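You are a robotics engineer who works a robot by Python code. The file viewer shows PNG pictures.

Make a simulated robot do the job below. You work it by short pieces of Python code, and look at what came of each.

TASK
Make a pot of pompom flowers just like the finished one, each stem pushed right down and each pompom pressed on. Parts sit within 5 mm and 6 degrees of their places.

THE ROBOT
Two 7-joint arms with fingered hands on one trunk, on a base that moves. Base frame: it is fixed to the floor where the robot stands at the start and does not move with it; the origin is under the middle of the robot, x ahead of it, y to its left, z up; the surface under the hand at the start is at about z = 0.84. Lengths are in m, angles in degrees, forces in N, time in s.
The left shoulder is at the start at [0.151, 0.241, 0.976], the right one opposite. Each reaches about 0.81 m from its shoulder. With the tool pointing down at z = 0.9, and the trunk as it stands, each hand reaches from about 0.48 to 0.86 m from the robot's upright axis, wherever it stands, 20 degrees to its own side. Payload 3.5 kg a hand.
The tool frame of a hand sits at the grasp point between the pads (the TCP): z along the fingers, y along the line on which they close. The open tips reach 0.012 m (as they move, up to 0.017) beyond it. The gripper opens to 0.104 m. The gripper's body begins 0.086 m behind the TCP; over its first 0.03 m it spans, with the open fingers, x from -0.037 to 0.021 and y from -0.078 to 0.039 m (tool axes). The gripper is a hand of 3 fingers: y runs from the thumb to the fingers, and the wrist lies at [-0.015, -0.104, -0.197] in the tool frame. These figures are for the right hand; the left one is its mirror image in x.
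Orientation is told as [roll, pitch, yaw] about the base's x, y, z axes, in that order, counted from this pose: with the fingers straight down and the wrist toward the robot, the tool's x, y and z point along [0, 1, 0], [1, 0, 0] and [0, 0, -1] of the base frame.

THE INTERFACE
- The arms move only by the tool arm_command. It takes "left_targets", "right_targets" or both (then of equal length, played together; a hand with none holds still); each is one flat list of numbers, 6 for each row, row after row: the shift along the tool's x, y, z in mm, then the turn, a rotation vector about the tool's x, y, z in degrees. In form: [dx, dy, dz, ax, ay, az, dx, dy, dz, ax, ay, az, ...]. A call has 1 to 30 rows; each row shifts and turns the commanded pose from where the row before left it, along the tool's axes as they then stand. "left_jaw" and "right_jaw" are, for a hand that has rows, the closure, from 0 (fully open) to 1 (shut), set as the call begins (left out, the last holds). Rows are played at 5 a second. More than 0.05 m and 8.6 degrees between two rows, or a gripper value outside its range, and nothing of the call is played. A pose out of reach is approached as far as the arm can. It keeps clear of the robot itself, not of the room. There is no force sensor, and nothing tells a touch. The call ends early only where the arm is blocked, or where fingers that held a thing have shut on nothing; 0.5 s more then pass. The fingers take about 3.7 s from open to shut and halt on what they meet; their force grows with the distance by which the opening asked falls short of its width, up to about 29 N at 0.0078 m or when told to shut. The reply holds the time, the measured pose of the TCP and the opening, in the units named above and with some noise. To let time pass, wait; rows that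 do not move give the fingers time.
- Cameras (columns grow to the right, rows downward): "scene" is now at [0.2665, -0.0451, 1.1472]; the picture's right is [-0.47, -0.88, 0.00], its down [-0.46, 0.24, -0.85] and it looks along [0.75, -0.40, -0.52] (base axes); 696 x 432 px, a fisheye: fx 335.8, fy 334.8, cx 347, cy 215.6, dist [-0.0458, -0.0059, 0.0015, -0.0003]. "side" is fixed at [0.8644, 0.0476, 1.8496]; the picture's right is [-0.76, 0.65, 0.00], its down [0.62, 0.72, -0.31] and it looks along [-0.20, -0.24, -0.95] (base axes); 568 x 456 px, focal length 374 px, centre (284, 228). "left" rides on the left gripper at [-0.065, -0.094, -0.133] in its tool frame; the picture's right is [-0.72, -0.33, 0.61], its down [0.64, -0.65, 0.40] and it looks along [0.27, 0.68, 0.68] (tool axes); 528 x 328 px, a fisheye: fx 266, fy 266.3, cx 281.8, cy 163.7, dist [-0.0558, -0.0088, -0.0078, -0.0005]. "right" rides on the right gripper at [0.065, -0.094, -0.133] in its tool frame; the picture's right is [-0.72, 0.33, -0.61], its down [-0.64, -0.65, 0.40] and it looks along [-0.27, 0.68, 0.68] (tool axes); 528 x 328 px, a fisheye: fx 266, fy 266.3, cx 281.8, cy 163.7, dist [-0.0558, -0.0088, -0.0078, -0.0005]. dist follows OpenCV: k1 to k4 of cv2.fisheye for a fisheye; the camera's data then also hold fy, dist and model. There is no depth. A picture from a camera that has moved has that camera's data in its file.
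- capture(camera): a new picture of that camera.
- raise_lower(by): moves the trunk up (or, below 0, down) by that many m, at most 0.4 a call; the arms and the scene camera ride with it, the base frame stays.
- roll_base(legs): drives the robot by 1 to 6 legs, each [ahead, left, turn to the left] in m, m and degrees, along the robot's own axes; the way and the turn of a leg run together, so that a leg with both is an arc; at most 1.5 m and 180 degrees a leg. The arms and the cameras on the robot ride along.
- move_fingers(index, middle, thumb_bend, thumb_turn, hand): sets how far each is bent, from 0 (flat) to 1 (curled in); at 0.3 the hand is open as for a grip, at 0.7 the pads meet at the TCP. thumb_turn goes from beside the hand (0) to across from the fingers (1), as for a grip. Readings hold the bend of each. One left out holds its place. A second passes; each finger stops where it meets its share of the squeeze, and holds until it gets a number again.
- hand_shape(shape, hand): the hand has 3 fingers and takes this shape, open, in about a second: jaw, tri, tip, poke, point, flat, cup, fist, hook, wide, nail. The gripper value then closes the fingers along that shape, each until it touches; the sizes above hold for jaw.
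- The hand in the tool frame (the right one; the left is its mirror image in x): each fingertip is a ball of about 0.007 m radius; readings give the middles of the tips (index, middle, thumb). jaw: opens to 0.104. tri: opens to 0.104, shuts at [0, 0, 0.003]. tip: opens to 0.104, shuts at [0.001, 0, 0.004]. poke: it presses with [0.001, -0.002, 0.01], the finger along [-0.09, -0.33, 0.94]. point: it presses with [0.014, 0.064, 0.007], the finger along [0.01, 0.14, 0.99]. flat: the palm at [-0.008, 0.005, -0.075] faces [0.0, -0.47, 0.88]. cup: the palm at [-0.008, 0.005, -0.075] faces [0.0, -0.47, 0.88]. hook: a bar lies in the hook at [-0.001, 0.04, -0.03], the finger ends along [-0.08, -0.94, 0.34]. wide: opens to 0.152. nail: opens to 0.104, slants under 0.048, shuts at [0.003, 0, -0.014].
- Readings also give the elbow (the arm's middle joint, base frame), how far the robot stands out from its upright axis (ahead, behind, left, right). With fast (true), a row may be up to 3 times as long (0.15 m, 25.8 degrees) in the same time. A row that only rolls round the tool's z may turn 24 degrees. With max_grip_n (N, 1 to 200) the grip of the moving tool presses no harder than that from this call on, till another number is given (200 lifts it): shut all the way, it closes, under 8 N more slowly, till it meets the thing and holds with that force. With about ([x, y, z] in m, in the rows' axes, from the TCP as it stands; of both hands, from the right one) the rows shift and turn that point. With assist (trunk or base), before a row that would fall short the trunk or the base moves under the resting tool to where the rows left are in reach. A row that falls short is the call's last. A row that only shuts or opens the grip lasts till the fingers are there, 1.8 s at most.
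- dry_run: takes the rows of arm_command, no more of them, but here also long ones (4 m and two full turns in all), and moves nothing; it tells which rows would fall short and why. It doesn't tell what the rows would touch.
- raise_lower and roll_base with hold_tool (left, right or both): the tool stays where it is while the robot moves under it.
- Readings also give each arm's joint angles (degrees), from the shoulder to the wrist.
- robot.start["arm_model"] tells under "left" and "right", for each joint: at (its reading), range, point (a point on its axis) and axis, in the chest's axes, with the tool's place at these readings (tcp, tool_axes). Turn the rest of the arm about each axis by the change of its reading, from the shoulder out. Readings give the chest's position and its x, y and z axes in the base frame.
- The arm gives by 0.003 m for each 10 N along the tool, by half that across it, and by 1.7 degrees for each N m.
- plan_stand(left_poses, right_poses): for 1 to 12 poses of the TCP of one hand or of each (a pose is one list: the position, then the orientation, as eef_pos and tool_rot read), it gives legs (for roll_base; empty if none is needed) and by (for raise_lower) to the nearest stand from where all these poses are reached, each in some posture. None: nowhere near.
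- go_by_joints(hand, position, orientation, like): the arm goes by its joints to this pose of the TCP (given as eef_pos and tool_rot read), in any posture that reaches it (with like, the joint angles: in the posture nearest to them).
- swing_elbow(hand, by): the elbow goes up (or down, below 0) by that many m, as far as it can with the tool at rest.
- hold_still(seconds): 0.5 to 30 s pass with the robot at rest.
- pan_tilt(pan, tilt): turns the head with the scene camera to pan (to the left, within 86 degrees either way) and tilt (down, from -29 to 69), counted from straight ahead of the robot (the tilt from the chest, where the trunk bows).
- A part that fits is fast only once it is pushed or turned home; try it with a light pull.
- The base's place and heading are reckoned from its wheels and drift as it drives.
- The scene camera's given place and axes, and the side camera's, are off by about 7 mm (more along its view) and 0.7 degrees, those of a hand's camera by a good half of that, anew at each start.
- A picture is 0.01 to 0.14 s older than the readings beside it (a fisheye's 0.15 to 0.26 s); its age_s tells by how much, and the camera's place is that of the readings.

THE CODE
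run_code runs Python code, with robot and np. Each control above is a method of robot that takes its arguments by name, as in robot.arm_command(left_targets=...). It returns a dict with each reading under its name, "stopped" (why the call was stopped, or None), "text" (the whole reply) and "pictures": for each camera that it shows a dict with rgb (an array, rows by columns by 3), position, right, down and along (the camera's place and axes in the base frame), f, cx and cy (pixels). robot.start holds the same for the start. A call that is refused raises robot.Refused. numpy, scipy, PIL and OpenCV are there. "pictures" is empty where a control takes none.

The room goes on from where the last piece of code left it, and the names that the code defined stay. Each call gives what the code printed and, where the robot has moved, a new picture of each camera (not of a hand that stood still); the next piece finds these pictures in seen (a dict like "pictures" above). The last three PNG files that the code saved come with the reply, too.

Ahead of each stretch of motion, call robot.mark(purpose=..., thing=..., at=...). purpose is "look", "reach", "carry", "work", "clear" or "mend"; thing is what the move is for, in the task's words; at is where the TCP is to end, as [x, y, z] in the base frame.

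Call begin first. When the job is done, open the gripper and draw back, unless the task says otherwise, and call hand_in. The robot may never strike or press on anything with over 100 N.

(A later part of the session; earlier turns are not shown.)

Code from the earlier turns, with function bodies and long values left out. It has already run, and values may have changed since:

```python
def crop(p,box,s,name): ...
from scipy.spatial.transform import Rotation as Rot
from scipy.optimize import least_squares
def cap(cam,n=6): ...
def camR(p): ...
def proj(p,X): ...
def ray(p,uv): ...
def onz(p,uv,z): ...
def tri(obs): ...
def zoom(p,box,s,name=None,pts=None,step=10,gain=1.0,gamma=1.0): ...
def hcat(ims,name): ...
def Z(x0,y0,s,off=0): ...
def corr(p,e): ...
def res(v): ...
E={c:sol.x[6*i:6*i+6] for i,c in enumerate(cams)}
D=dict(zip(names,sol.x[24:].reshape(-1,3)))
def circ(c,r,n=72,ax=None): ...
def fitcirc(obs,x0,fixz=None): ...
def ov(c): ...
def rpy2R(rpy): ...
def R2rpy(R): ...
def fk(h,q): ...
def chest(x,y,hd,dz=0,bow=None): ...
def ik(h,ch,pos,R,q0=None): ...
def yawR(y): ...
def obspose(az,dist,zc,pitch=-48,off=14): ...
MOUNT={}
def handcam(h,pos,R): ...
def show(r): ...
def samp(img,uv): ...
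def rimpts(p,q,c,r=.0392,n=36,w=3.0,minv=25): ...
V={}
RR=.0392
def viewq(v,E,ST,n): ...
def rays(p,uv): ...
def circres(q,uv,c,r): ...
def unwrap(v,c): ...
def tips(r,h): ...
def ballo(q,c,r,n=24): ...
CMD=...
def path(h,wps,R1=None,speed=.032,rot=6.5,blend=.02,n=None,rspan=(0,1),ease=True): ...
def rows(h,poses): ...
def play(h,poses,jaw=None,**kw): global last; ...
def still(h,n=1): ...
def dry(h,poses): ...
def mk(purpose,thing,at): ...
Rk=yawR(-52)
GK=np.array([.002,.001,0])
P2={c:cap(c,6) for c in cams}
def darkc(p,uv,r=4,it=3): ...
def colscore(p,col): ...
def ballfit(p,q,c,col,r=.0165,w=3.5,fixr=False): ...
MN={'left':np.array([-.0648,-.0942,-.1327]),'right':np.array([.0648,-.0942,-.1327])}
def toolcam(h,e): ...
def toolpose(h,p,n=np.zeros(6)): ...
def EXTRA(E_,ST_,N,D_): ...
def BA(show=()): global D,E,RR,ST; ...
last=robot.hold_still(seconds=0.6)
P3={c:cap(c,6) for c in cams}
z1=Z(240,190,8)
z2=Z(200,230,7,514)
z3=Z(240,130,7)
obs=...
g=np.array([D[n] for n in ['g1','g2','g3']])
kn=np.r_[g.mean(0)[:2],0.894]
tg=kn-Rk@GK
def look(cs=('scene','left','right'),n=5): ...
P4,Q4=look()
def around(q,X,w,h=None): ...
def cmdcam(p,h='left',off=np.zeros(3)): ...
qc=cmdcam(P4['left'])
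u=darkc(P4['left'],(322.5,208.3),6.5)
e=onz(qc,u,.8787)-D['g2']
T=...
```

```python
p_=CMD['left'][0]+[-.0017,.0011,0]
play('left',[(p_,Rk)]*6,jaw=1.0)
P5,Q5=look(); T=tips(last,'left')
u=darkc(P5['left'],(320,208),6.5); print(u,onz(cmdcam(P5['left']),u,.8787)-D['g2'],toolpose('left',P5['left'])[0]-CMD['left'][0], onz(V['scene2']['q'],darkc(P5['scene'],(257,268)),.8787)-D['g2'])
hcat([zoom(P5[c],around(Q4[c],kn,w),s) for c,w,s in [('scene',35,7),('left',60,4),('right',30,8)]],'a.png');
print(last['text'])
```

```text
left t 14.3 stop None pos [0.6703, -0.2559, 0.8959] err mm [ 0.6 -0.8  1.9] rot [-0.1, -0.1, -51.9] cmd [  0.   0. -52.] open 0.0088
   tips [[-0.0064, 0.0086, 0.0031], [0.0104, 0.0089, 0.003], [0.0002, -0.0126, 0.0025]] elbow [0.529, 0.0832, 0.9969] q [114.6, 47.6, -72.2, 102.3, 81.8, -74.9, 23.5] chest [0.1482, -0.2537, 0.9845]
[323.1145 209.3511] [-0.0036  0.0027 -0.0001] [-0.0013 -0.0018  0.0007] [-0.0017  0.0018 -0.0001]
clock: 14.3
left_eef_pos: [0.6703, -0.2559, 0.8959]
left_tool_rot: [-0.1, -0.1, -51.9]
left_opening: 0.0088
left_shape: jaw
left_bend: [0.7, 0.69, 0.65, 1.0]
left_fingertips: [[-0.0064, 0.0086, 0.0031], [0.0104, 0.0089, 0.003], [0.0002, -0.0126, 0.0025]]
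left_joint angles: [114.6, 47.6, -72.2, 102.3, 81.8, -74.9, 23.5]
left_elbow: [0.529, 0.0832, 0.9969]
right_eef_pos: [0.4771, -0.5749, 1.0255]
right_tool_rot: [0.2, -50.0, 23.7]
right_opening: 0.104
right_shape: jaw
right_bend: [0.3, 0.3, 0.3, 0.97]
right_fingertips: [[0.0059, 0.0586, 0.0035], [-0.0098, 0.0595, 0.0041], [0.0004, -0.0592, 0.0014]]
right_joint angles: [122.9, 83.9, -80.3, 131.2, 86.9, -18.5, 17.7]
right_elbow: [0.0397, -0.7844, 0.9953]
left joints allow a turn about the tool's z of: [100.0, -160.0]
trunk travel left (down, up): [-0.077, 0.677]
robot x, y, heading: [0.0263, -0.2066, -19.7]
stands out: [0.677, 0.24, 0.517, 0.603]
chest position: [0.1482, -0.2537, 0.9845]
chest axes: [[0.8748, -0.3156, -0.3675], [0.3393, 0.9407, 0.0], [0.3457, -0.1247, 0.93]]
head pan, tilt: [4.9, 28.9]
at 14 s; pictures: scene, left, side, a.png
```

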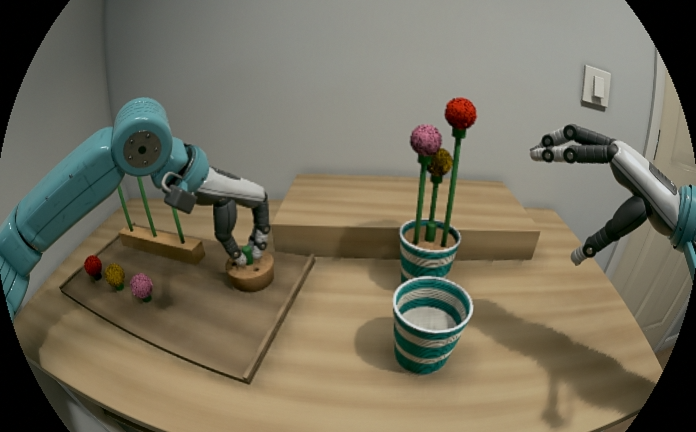

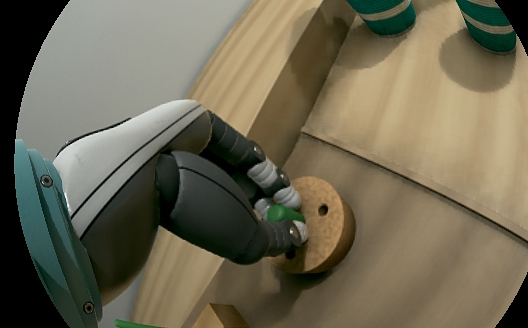

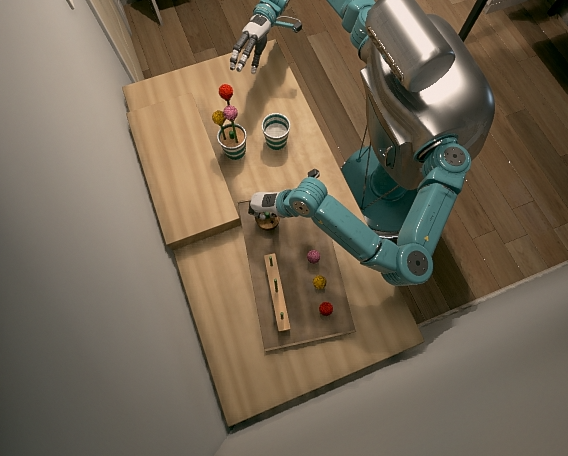

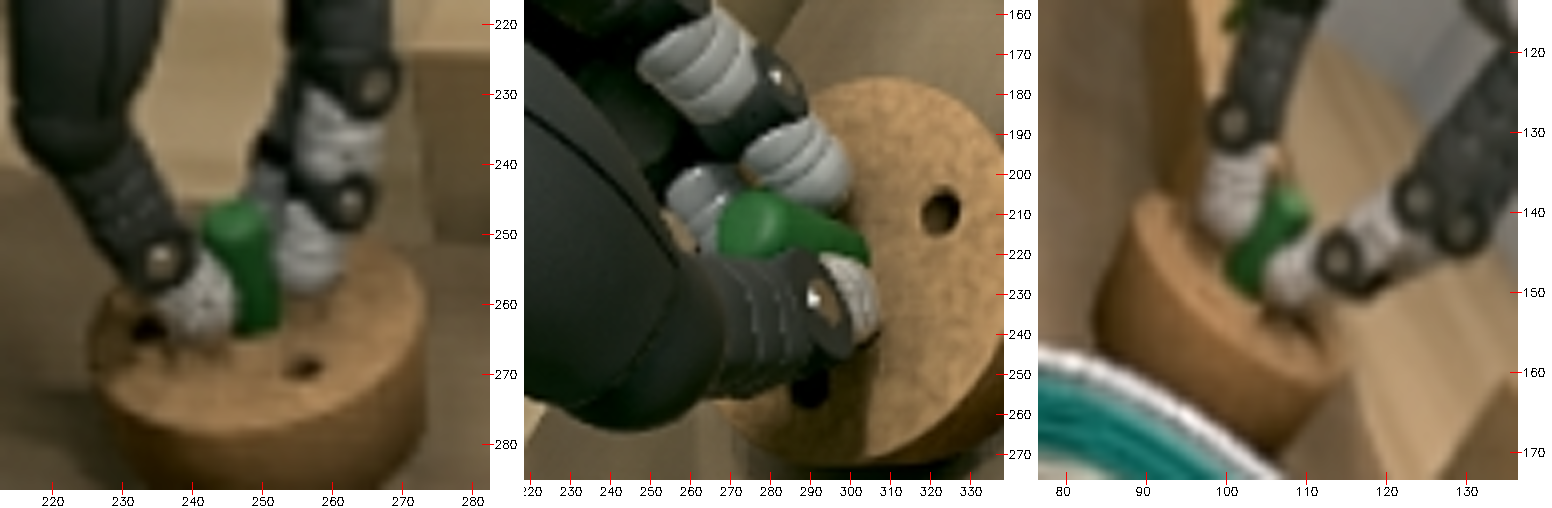

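```python
POT=D['rim'][:2].copy(); Rp=yawR(-46.7)
tg=np.r_[POT-[.0021,.0014],.983]
mk('carry','cork plug of the pot',[*tg[:2],.936])
p_=CMD['left'][0]
play('left',path('left',[p_+[0,0,.05],[*(0.65*tg[:2]+.35*p_[:2]),1.01],tg+[0,0,.022],tg],Rp,blend=.012,speed=.028)+still('left',1))
P6,Q6=look()
c_=np.r_[POT,.955]
zoom(P6['scene'],around(Q6['scene'],c_,55,65),8,'a.png');zoom(P6['left'],around(Q6['left'],c_,70),7,'b.png');zoom(P6['right'],around(Q6['right'],c_,60),8,'c.png');
print([around(Q6[c],c_,*w) for c,w in [('scene',(55,65)),('left',(70,)),('right',(60,))]])
```

```text
Traceback (most recent call last):
  File "code24", line 6, in <module>
    play('left',path('left',[p_+[0,0,.05],[*(0.65*tg[:2]+.35*p_[:2]),1.01],tg+[0,0,.022],tg],Rp,blend=.012,speed=.028)+still('left',1))
    ~~~~^^^^^^^^^^^^^^^^^^^^^^^^^^^^^^^^^^^^^^^^^^^^^^^^^^^^^^^^^^^^^^^^^^^^^^^^^^^^^^^^^^^^^^^^^^^^^^^^^^^^^^^^^^^^^^^^^^^^^^^^^^^^^^^
  File "code14", line 26, in play
    r=robot.arm_command(**a,**kw); last=r
Refused: row 18 steps farther than a row can; nothing moved
at 14 s; pictures: scene, side
```

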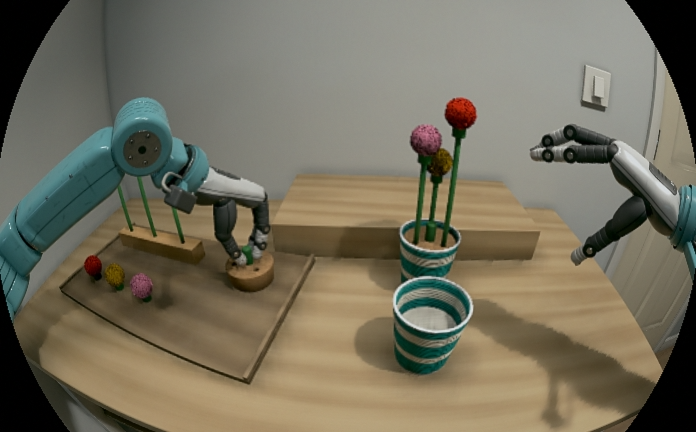

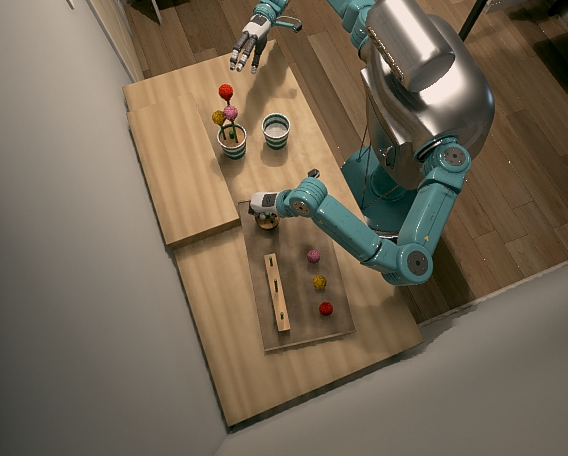

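```python
def hold(ps,n=1): return ps+[ps[-1]]*n
play('left',hold(path('left',[p_+[0,0,.05],[*(0.65*tg[:2]+.35*p_[:2]),1.01],tg+[0,0,.022],tg],Rp,blend=.012,speed=.028)))
P6,Q6=look()
c_=np.r_[POT,.945]
zoom(P6['scene'],around(Q6['scene'],c_,55,65),8,'a.png');zoom(P6['left'],around(Q6['left'],c_,70),7,'b.png');zoom(P6['right'],around(Q6['right'],c_,60),8,'c.png');
print([around(Q6[c],c_,*w) for c,w in [('scene',(55,65)),('left',(70,)),('right',(60,))]])
```

```text
left t 18.4 stop None pos [0.4837, -0.4379, 0.9827] err mm [-1.4  0.3 -0.3] rot [0.0, 0.2, -46.7] cmd [  0.    0.  -46.7] open 0.0005
   tips [[-0.0051, -0.0025, 0.0009], [0.0111, 0.0117, 0.0079], [0.0032, -0.0086, 0.0016]] elbow [0.5159, -0.1004, 1.1024] q [134.4, 10.6, -74.7, 99.9, 82.3, -89.0, 64.8] chest [0.1483, -0.2537, 0.9843]
[(380, 224, 490, 354), (240, 158, 380, 298), (44, 111, 164, 231)]
at 18 s; pictures: scene, left, side, a.png, b.png, c.png
```

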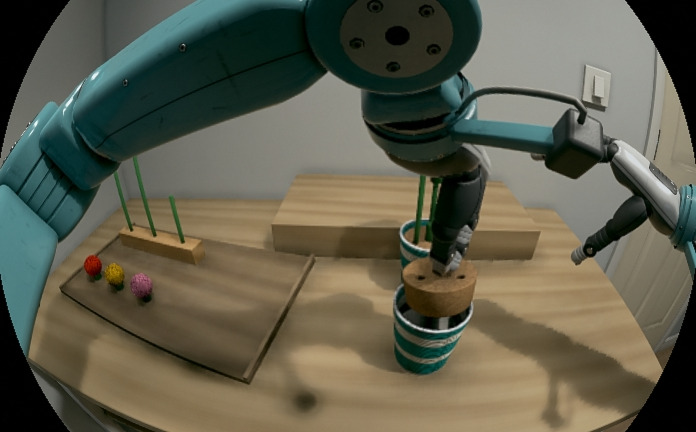

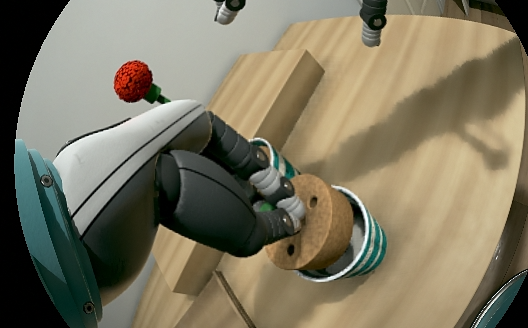

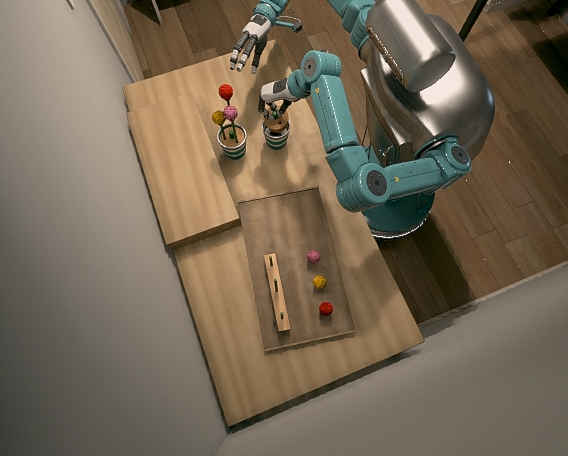

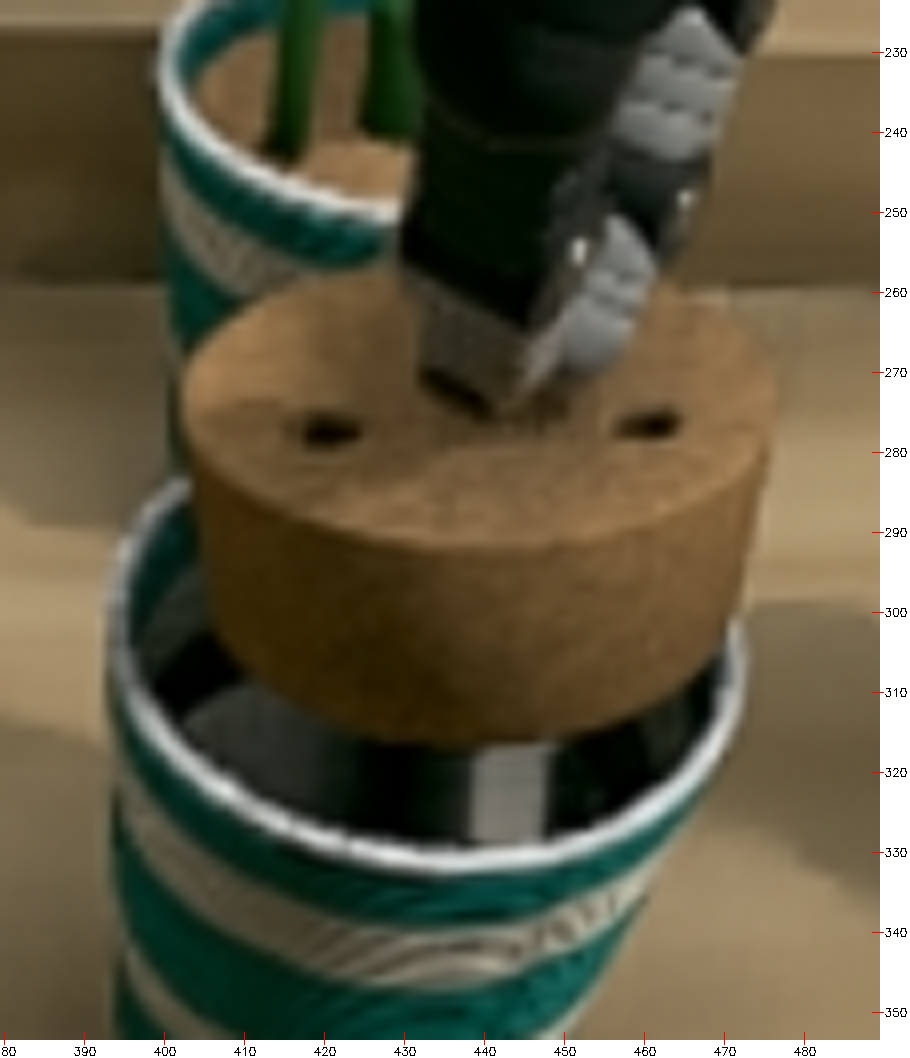

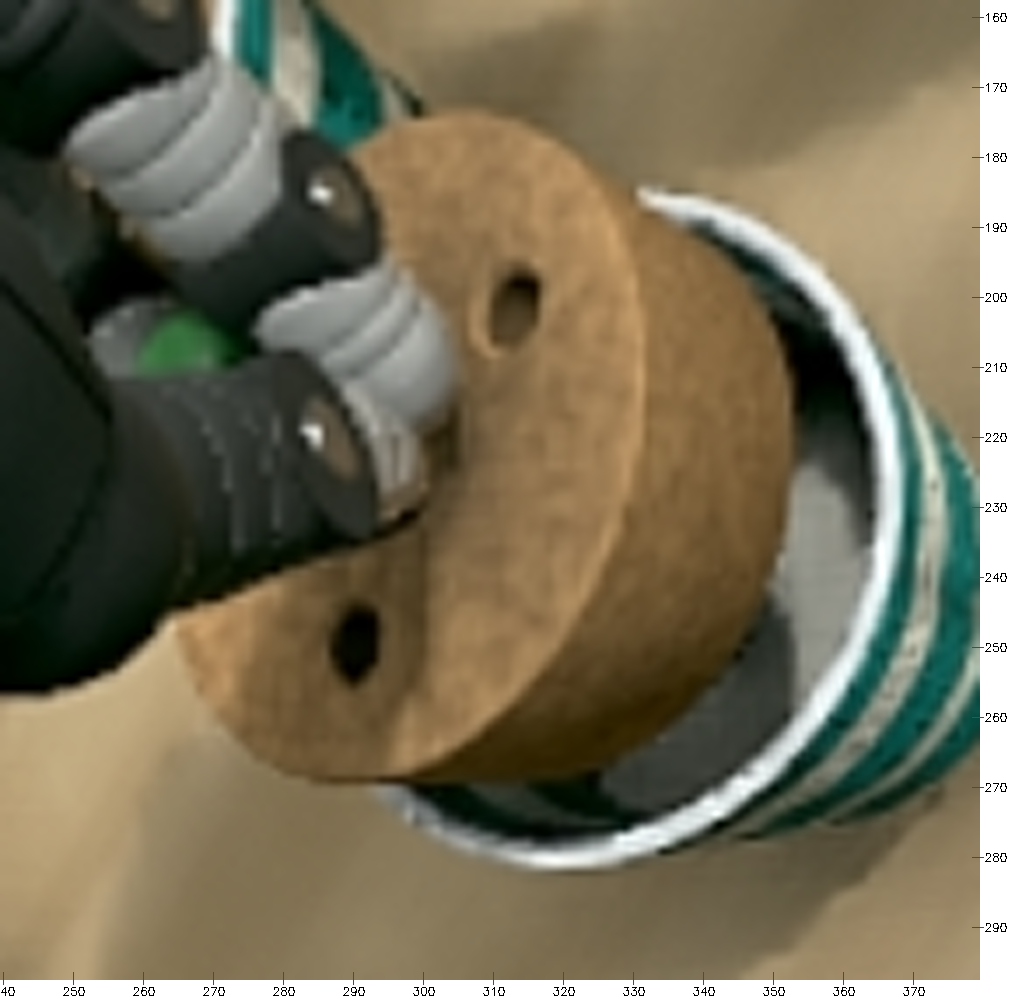

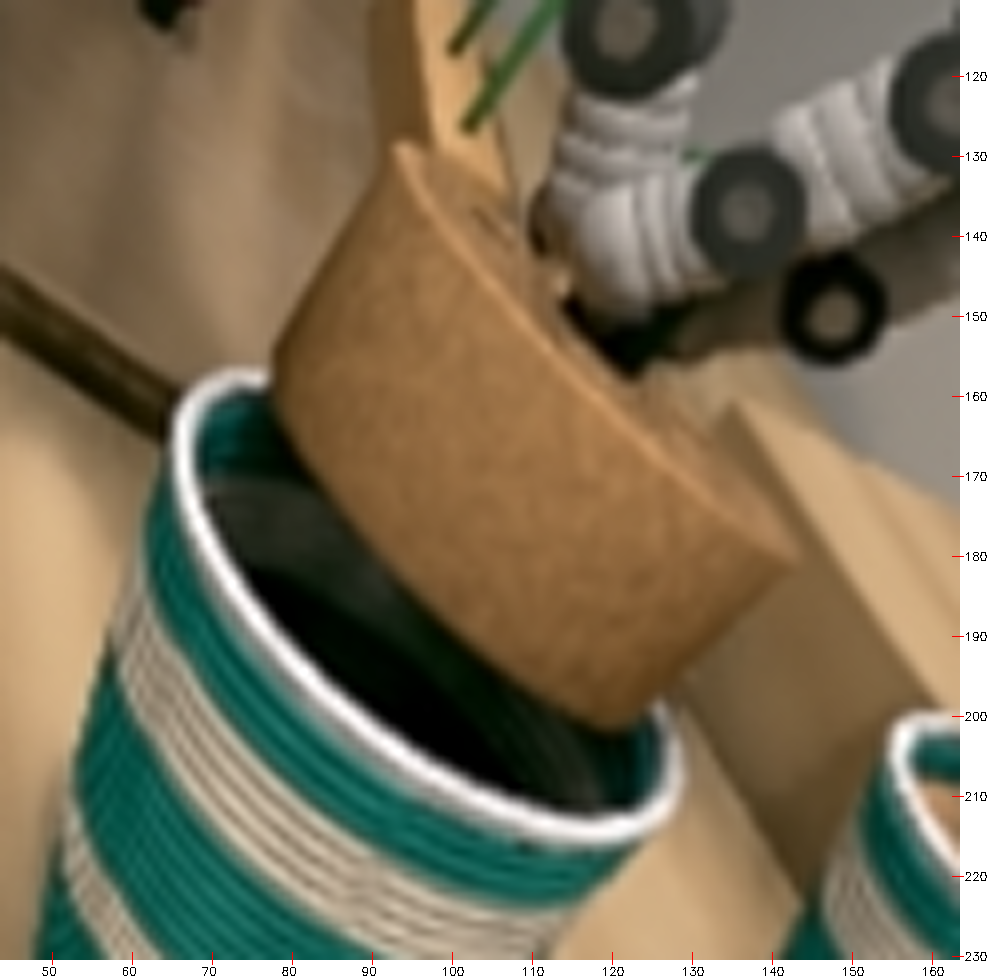

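```python
def withpic(q,p):
    q=dict(q); q['rgb']=p['rgb']; q['rgbf']=p['rgbf']; return q
QS=V['scene2']['q']; QR=V['right2']['q']
def circres3(q,uv,c,r,ax):
    ax=np.array(ax)/np.linalg.norm(ax); C=proj(q,circ(c,r,720,ax)); uv=np.atleast_2d(uv)
    d=np.linalg.norm(C[None]-uv[:,None],axis=2); i=d.argmin(1); t=C[(i+1)%720]-C[i-1]; t/=np.linalg.norm(t,axis=1)[:,None]; w=uv-C[i]
    return t[:,0]*w[:,1]-t[:,1]*w[:,0]
za=Z(380,224,8);zb=Z(240,158,7);zc=Z(44,111,8)
for q,c in [(QS,'scene'),(QR,'right')]: print(c,np.round(circres(q,rimpts(P6[c],q,D['rim']),D['rim'],RR),1))
ql=cmdcam(P6['left']); rl=np.array([zb(*x) for x in [(680,204),(780,255),(850,350),(887,490),(870,610),(820,705),(730,800),(570,858),(450,825)]])
top={'scene':[za(*x) for x in [(181,392),(230,482),(340,533),(470,548),(620,527),(735,468),(781,385),(745,325),(250,302),(370,270)]],
'left':[zb(*x) for x in [(380,131),(460,110),(560,145),(645,340),(615,530),(520,690),(360,783),(250,750),(190,675)]],
'right':[zc(*x) for x in [(398,143),(450,247),(540,357),(660,473),(796,560),(745,475),(470,165)]]}
bot={'scene':[za(*x) for x in [(260,682),(360,732),(470,746),(600,727),(680,690)]],'left':[zb(*x) for x in [(765,315),(794,430),(775,570),(700,690),(610,755)]],'right':[zc(*x) for x in [(277,390),(330,490),(420,600),(530,692),(605,735)]]}
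hol={'scene':[darkc(P6['scene'],za(327,431),5),darkc(P6['scene'],za(650,426),5)],'left':[zb(356,645),zb(514,310)]}
def fpl(x):
    R=Rot.from_rotvec([x[3],x[4],0]).as_matrix()@Rot.from_rotvec([0,0,x[5]]).as_matrix(); ax=R[:,2]
    q2=dict(ql); q2['position']=ql['position']+x[6:9]; Qs={'scene':QS,'right':QR,'left':q2}
    r=[circres(q2,rl,D['rim'],RR),x[6:9]/.004]
    for c in top: r+=[circres3(Qs[c],top[c],x[:3],x[9],ax),circres3(Qs[c],bot[c],x[:3]-ax*x[11],x[10],ax)]
    H=x[:3]+np.array([[.021*np.cos(a),.021*np.sin(a),0] for a in np.radians([92.6,212.6])])@R.T
    for c in hol: r.append((proj(Qs[c],H)-np.array(hol[c])).ravel())
    return np.concatenate(r)
s=least_squares(fpl,[*POT,.968,0,0,0,0,0,0,.035,.032,.029],x_scale=.001); x=s.x
ax=Rot.from_rotvec([x[3],x[4],0]).apply([0,0,1])
print('top',x[:3],'vs pot',(x[:2]-POT)*1000,'rot',np.degrees(x[3:6]),'hand off',x[6:9]*1000,x[9:],'rms',np.sqrt(np.mean(s.fun**2)),'bottom',x[:3]-ax*x[11])
```

```text
scene [ 0.6  1.   1.   1.   0.5  0.5  0.3  0.2  0.3  0.3  0.2  0.2 -0.   0.2  0.3  0.   0.2  0.2  0.1  0.4  0.9]
right [ 0.7  0.6  0.4  0.3  0.2  0.1  0.1  0.1  0.1  0.2  0.2  0.4  0.2  0.4  0.3  0.1  0.2 -0.1 -0.3 -0.2 -0.2 -0.1  0.1  0.6]
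top [ 0.4885 -0.4374  0.9662] vs pot [ 1.2807 -0.6386] rot [-1.631  11.5264  7.7566] hand off [-2.6814  0.155   0.6166] [0.0352 0.0312 0.0289] rms 0.6326800733172595 bottom [ 0.4827 -0.4383  0.9378]
at 18 s; pictures: none, as the robot has not moved
```

```python
Rpl=Rot.from_rotvec([x[3],x[4],0]).as_matrix()@Rot.from_rotvec([0,0,x[5]]).as_matrix()
def about(c,ct,Rc,n,off=np.zeros(3),h='left'):
    p0,Ra=CMD[h]; rv=Rot.from_matrix(Rc).as_rotvec(); out=[]
    for t in np.arange(1,n+1)/n:
        Rt=Rot.from_rotvec(rv*t).as_matrix(); out.append((c+(ct-c)*t+Rt@(p0+off-c)-off,Rt@Ra))
    return out
play('left',hold(about(x[:3],np.r_[POT,.961],Rpl.T,4,x[6:9])))
P7,Q7=look()
c_=np.r_[POT,.945]; ql=cmdcam(P7['left'],off=x[6:9])
def plugov(q,c): return np.vstack([proj(q,circ(c,.0352,48)),proj(q,circ(c-[0,0,.029],.0312,48)),proj(q,circ(D['rim'],RR,48)),proj(q,c+np.array([[.021*np.cos(a),.021*np.sin(a),0] for a in np.radians([92.6,212.6,-27.4])]))])
zoom(P7['scene'],(380,224,490,354),8,'a.png',pts=plugov(QS,np.r_[POT,.961]));zoom(P7['left'],(240,158,380,298),7,'b.png',pts=plugov(ql,np.r_[POT,.961]));zoom(P7['right'],(44,111,164,231),8,'c.png',pts=plugov(QR,np.r_[POT,.961]));
```

```text
left t 19.9 stop None pos [0.4794, -0.4375, 0.9767] err mm [-1.  -0.7  0.5] rot [9.5, -6.5, -55.3] cmd [  9.6  -6.7 -55. ] open 0.0
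   tips [[-0.0063, -0.004, 0.0003], [0.0117, 0.0115, 0.0059], [0.0032, -0.0086, 0.0016]] elbow [0.5141, -0.0966, 1.1066] q [135.5, 11.1, -76.8, 107.8, 75.1, -87.3, 61.0] chest [0.1483, -0.2537, 0.9843]
at 20 s; pictures: scene, left, side, a.png, b.png, c.png
```

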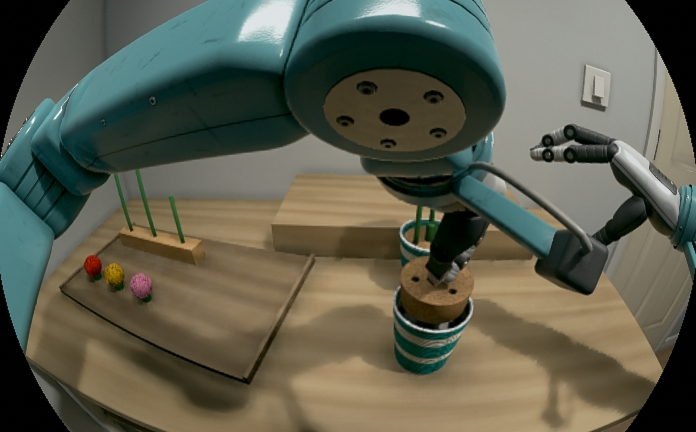

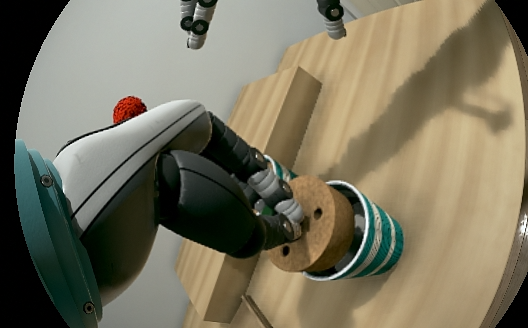

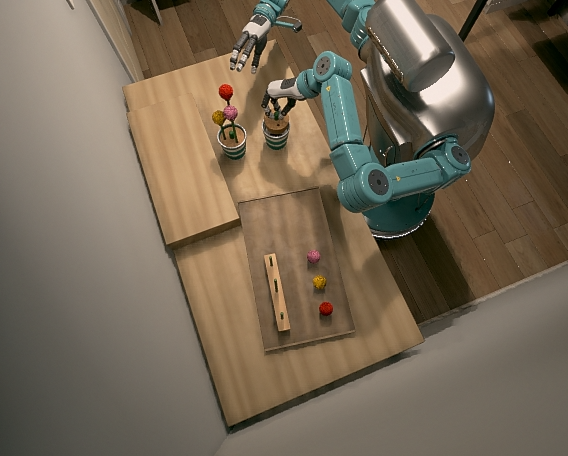

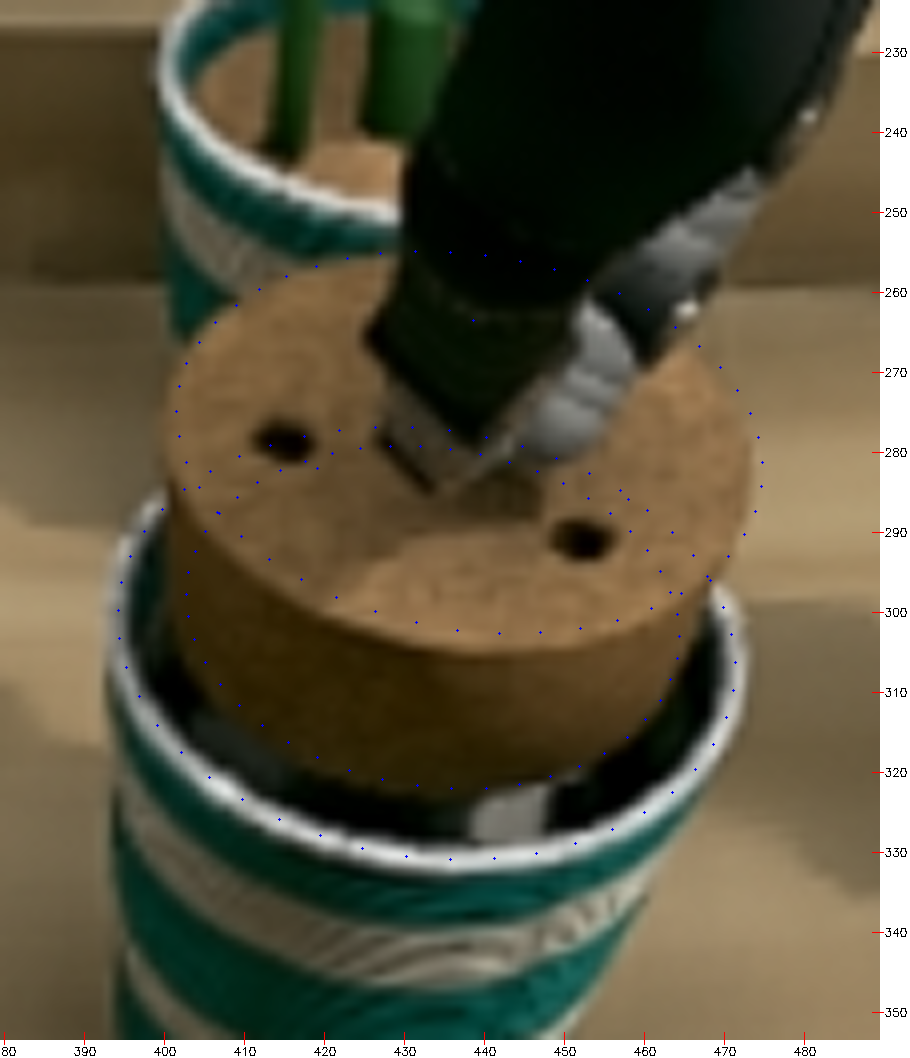

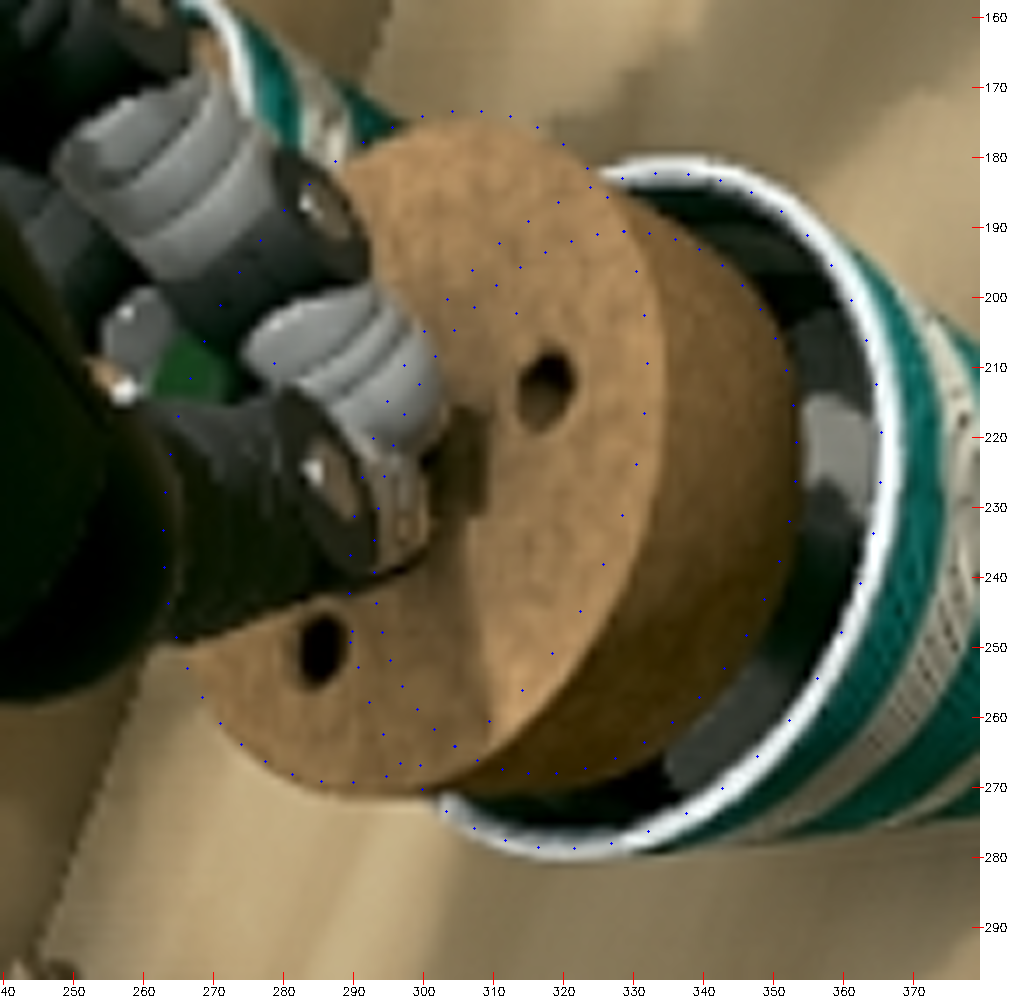

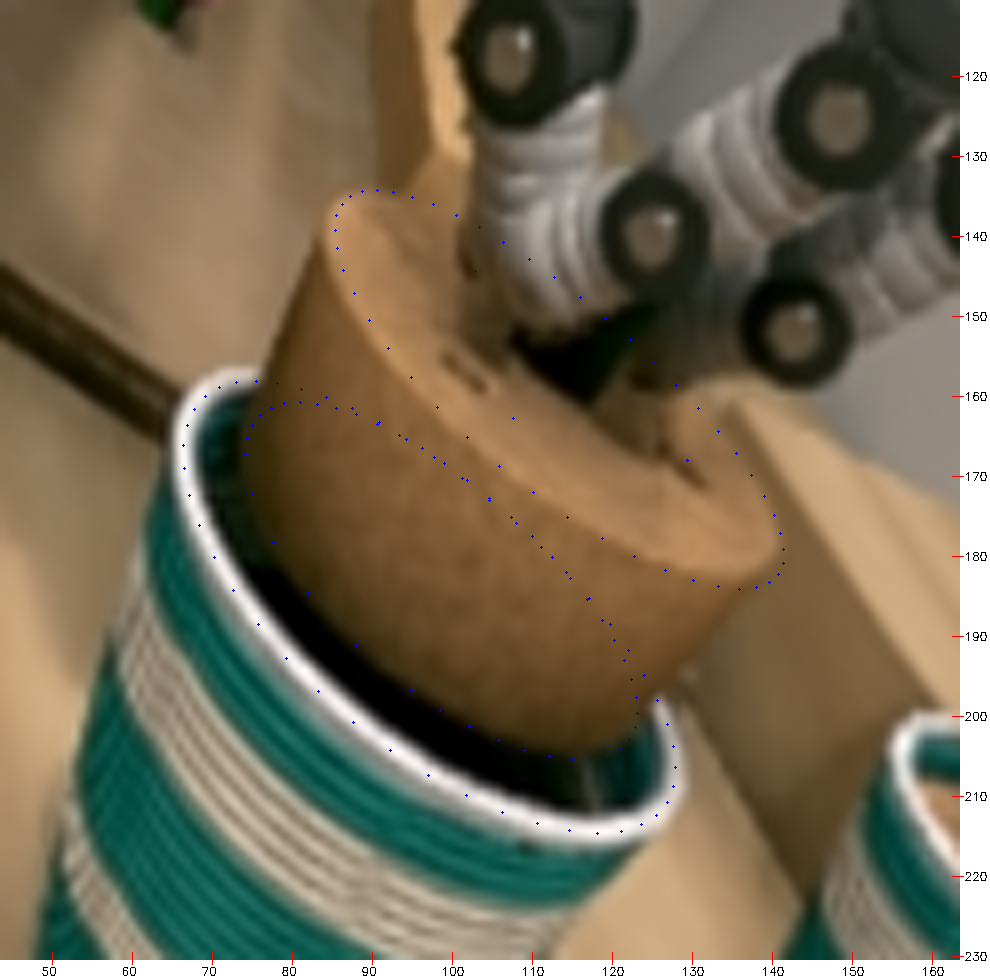

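```python
hA=onz(QS,darkc(P7['scene'],za(284,442),6),.961);hB=onz(QS,darkc(P7['scene'],za(582,540),6),.961)
def plugfrom(hA,hB):
    d=hB-hA; a=np.degrees(np.arctan2(d[1],d[0]))%360-150; c=(hA+hB)/2-.0105*np.array([np.cos(np.radians(a+60)),np.sin(np.radians(a+60)),0]); return c,a
c,a=plugfrom(hA,hB); print(c,(c[:2]-POT)*1000,a,np.linalg.norm(hB-hA))
mk('carry','cork plug of the pot',CMD['left'][0]-[0,0,.04])
ps=about(c,np.r_[POT,.945],Rot.from_euler('z',92.6-a,degrees=True).as_matrix(),4,x[6:9])
ps+=[(ps[-1][0]-[0,0,d],ps[-1][1]) for d in (.007,.013,.018,.022,.0245)]
play('left',ps)
P7,Q7=look(); ql=cmdcam(P7['left'],off=x[6:9])
hcat([zoom(P7['scene'],(380,244,490,374),6,pts=plugov(QS,np.r_[POT,.9205])[np.r_[0:48,96:147]]),zoom(P7['right'],(44,131,164,251),6,pts=plugov(QR,np.r_[POT,.9205])[np.r_[0:48,96:147]])],'a.png');
```

```text
[ 0.4856 -0.4344  0.961 ] [-1.6523  2.3569] 73.51438227691011 0.036607154654590815
left t 22.2 stop None pos [0.4834, -0.4416, 0.9371] err mm [ 0.2 -0.   1.4] rot [9.7, -6.7, -35.9] cmd [  9.6  -6.7 -35.9] open 0.0
   tips [[-0.0045, -0.0051, -0.0007], [0.0116, 0.0116, 0.0059], [0.0045, -0.0095, 0.0017]] elbow [0.4986, -0.1362, 1.107] q [136.7, 3.6, -84.1, 105.8, 71.7, -95.8, 82.2] chest [0.1487, -0.2533, 0.9841]
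at 22 s; pictures: scene, left, side, a.png
```

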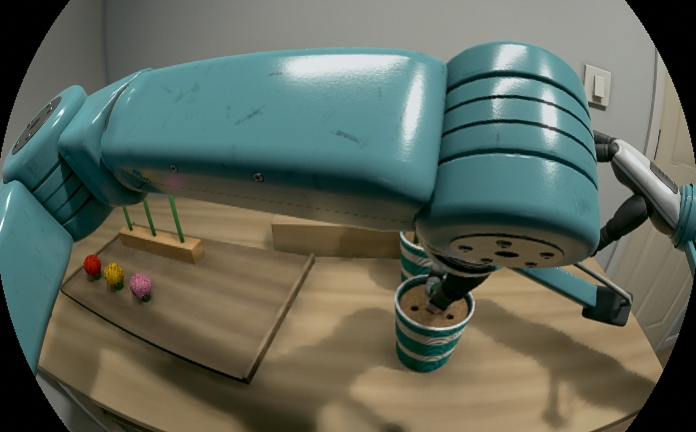

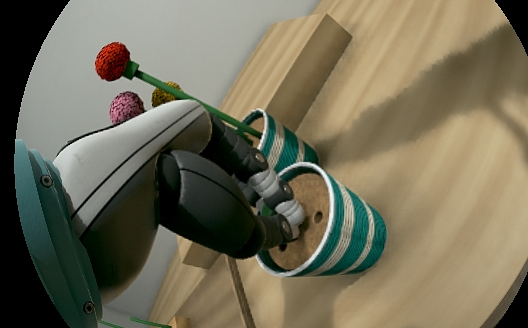

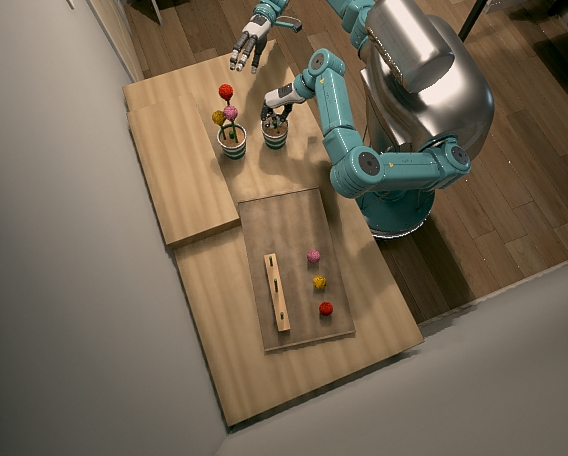

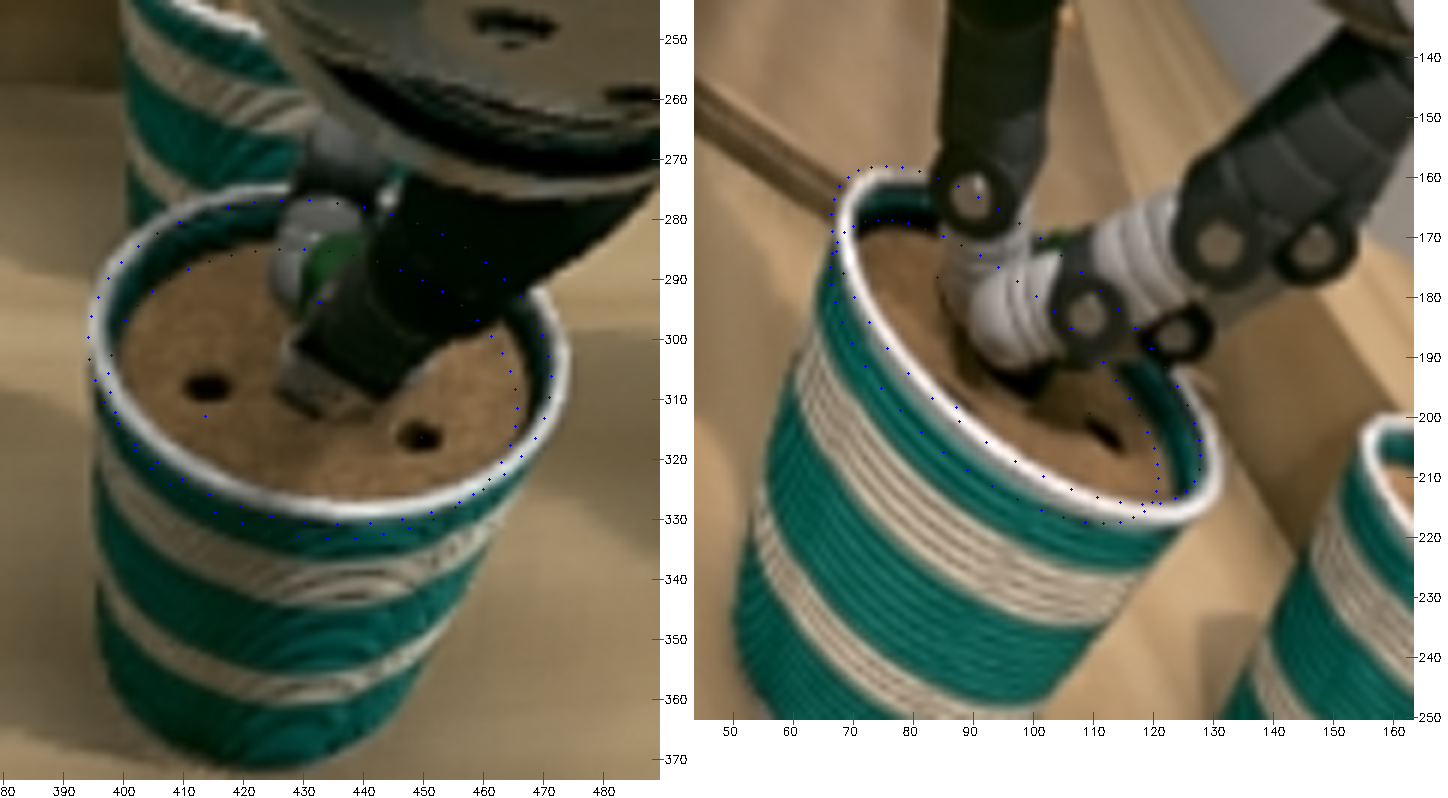

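```python
def potfit(P,c0=None,w=4.5):
    c=np.array(PC if c0 is None else c0,float)
    for w_ in (w,2.0):
        ob=[(q,rimpts(P[k],q,c,n=48,w=w_)) for k,q in [('scene',QS),('right',QR)]]
        s=least_squares(lambda x:np.concatenate([circres(q,uv,x,RR) for q,uv in ob]),c,x_scale=.001,loss='cauchy',f_scale=.4); c=s.x
    return c
PC=D['rim'].copy(); print('before',potfit(P3)); PC=potfit(P7,PC+[.002,-.003,0]); print('now',PC)
z6=Z(380,244,6)
hA=onz(QS,darkc(P7['scene'],z6(208,387),6),.9205);hB=onz(QS,darkc(P7['scene'],z6(419,437),6),.9205); print(plugfrom(hA,hB))
p_,R_=CMD['left']
mk('work','cork plug of the pot',p_-[0,0,.001])
play('left',hold([(p_-[0,0,d],R_) for d in (.002,.004,.006)]))
P8,Q8=look(); PC=potfit(P8); print(PC)
hA=onz(QS,darkc(P8['scene'],z6(208,387),6),.9205);hB=onz(QS,darkc(P8['scene'],z6(419,437),6),.9205); print(plugfrom(hA,hB))
hcat([zoom(P8['scene'],(380,244,490,374),6),zoom(P8['right'],(44,131,164,251),6)],'a.png');
```

```text
before [ 0.4872 -0.4366  0.9287]
now [ 0.4889 -0.4393  0.9292]
(array([ 0.4891, -0.44  ,  0.9205]), np.float64(81.72516649940067))
left t 23.5 stop None pos [0.4821, -0.4409, 0.9324] err mm [-1.1  0.7  2.7] rot [9.7, -6.9, -35.8] cmd [  9.6  -6.7 -35.9] open 0.0
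   tips [[-0.0051, -0.0093, -0.0025], [0.0097, 0.0064, 0.0044], [0.0041, 0.0003, -0.0006]] elbow [0.501, -0.136, 1.1057] q [136.3, 3.7, -84.4, 106.4, 71.2, -95.9, 82.8] chest [0.148, -0.2531, 0.983]
[ 0.4901 -0.4521  0.9289]
(array([ 0.4868, -0.4388,  0.9205]), np.float64(92.51261808311523))
at 24 s; pictures: scene, left, side, a.png
```

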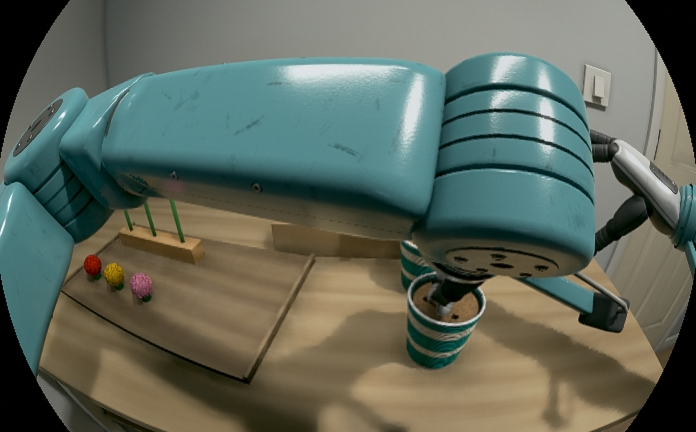

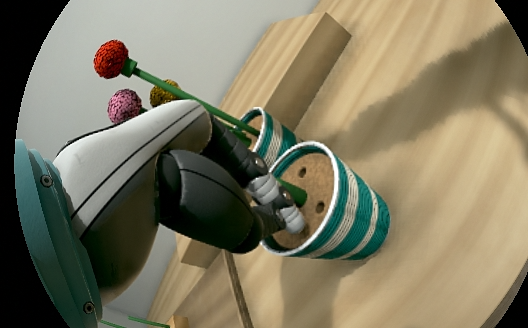

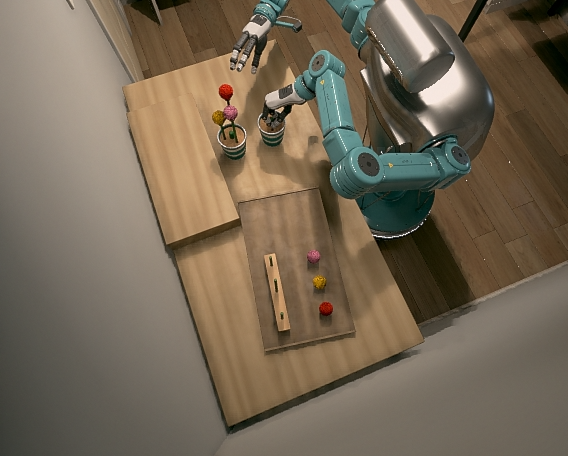

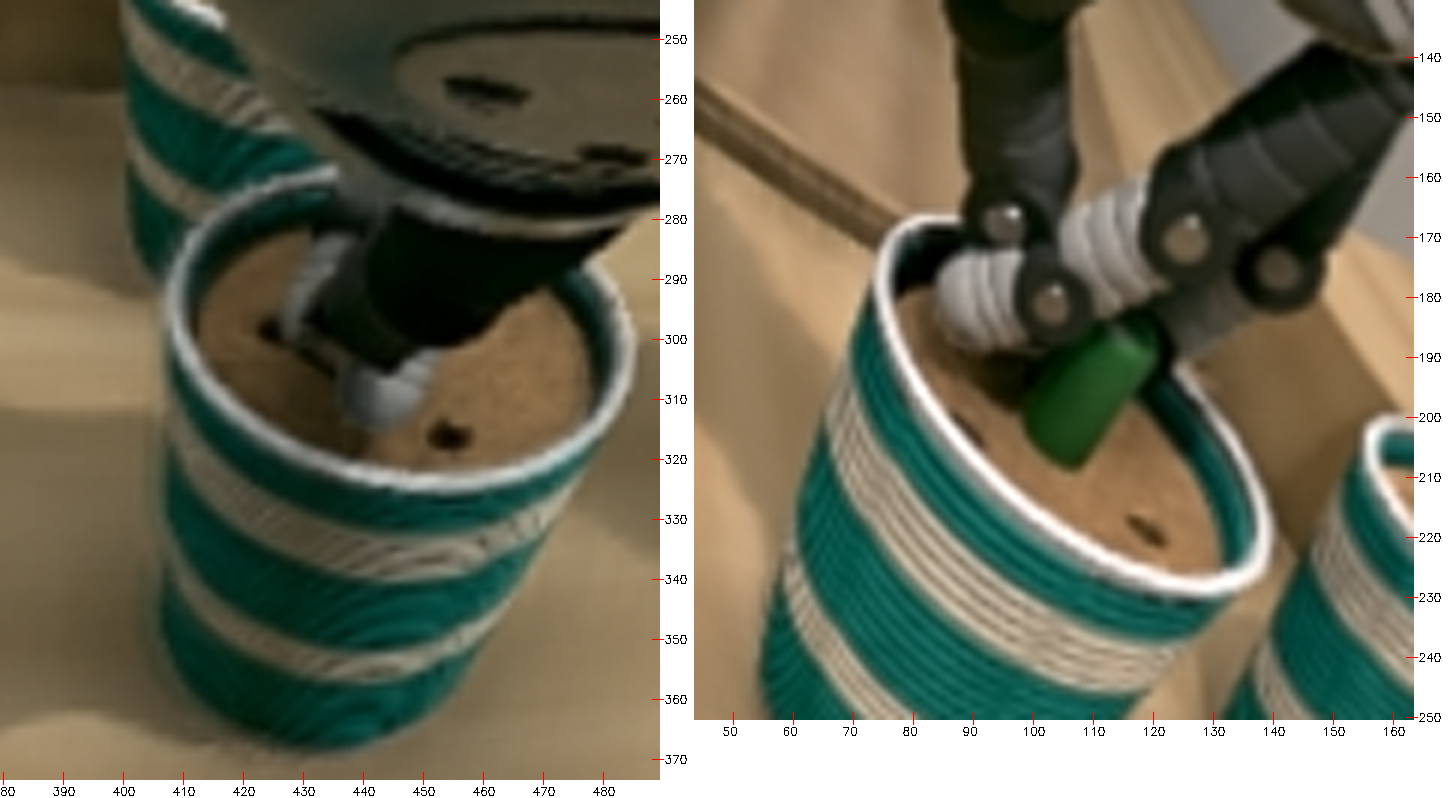

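```python
z7=Z(44,131,6,694)
def handloc(P,c,off0=np.zeros(3)):
    off=np.array(off0,float)
    for w in (5,2.5):
        q=cmdcam(P['left'],off=off); uv=rimpts(P['left'],q,c,n=48,w=w,minv=60)
        s=least_squares(lambda o:np.r_[circres(cmdcam(P['left'],off=o),uv,c,RR),(o-off0)/.005],off,x_scale=.001,loss='cauchy',f_scale=.4); off=s.x
    return off,cmdcam(P['left'],off=off)
PC=potfit(P8); off,ql=handloc(P8,PC,np.array([-.002,0,.002])); print(PC,off)
hs=darkc(P8['scene'],z6(450,436),6); hr=darkc(P8['right'],z7(1147,527),6); hl1=darkc(P8['left'],(319.5,207),8); hl2=darkc(P8['left'],(302.5,172.5),7)
A=tri([(QS,hs),(ql,hl1)]);B=tri([(QR,hr),(ql,hl2)]);print(A,B)
for X in (A[0],B[0]): print(np.degrees(np.arctan2(X[1]-PC[1],X[0]-PC[0])),np.linalg.norm((X-PC)[:2]))
print('tips',tips(last,'left'),last['left_bend']); print('F',D['Fpb'],D['Frb'],D['Fknob'])
zoom(P8['left'],(240,130,400,270),6,'a.png',pts=np.vstack([proj(ql,circ(PC,RR,48)),proj(ql,circ([*PC[:2],.92],.0352,48))]));
```

```text
[ 0.4892 -0.4538  0.9296] [-0.0029  0.0005  0.0058]
(array([ 0.469 , -0.4534,  0.9194]), [array([ 0. , -0.2]), array([0.3, 0.2])]) (array([ 0.4983, -0.4733,  0.9201]), [array([ 0.2, -0.1]), array([0.3, 0.2])])
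178.70355373949957 0.020215346324151614
-64.94000771497488 0.02154835588176668
tips [[ 0.4713 -0.4398  0.9329]
 [ 0.4935 -0.4365  0.9305]
 [ 0.4845 -0.4378  0.9337]] [0.75, 0.7, 0.73, 1.0]
F [ 0.6027 -0.4701  0.9212] [ 0.5862 -0.5021  0.9214] [ 0.6039 -0.4898  0.9442]
at 24 s; pictures: a.png
```

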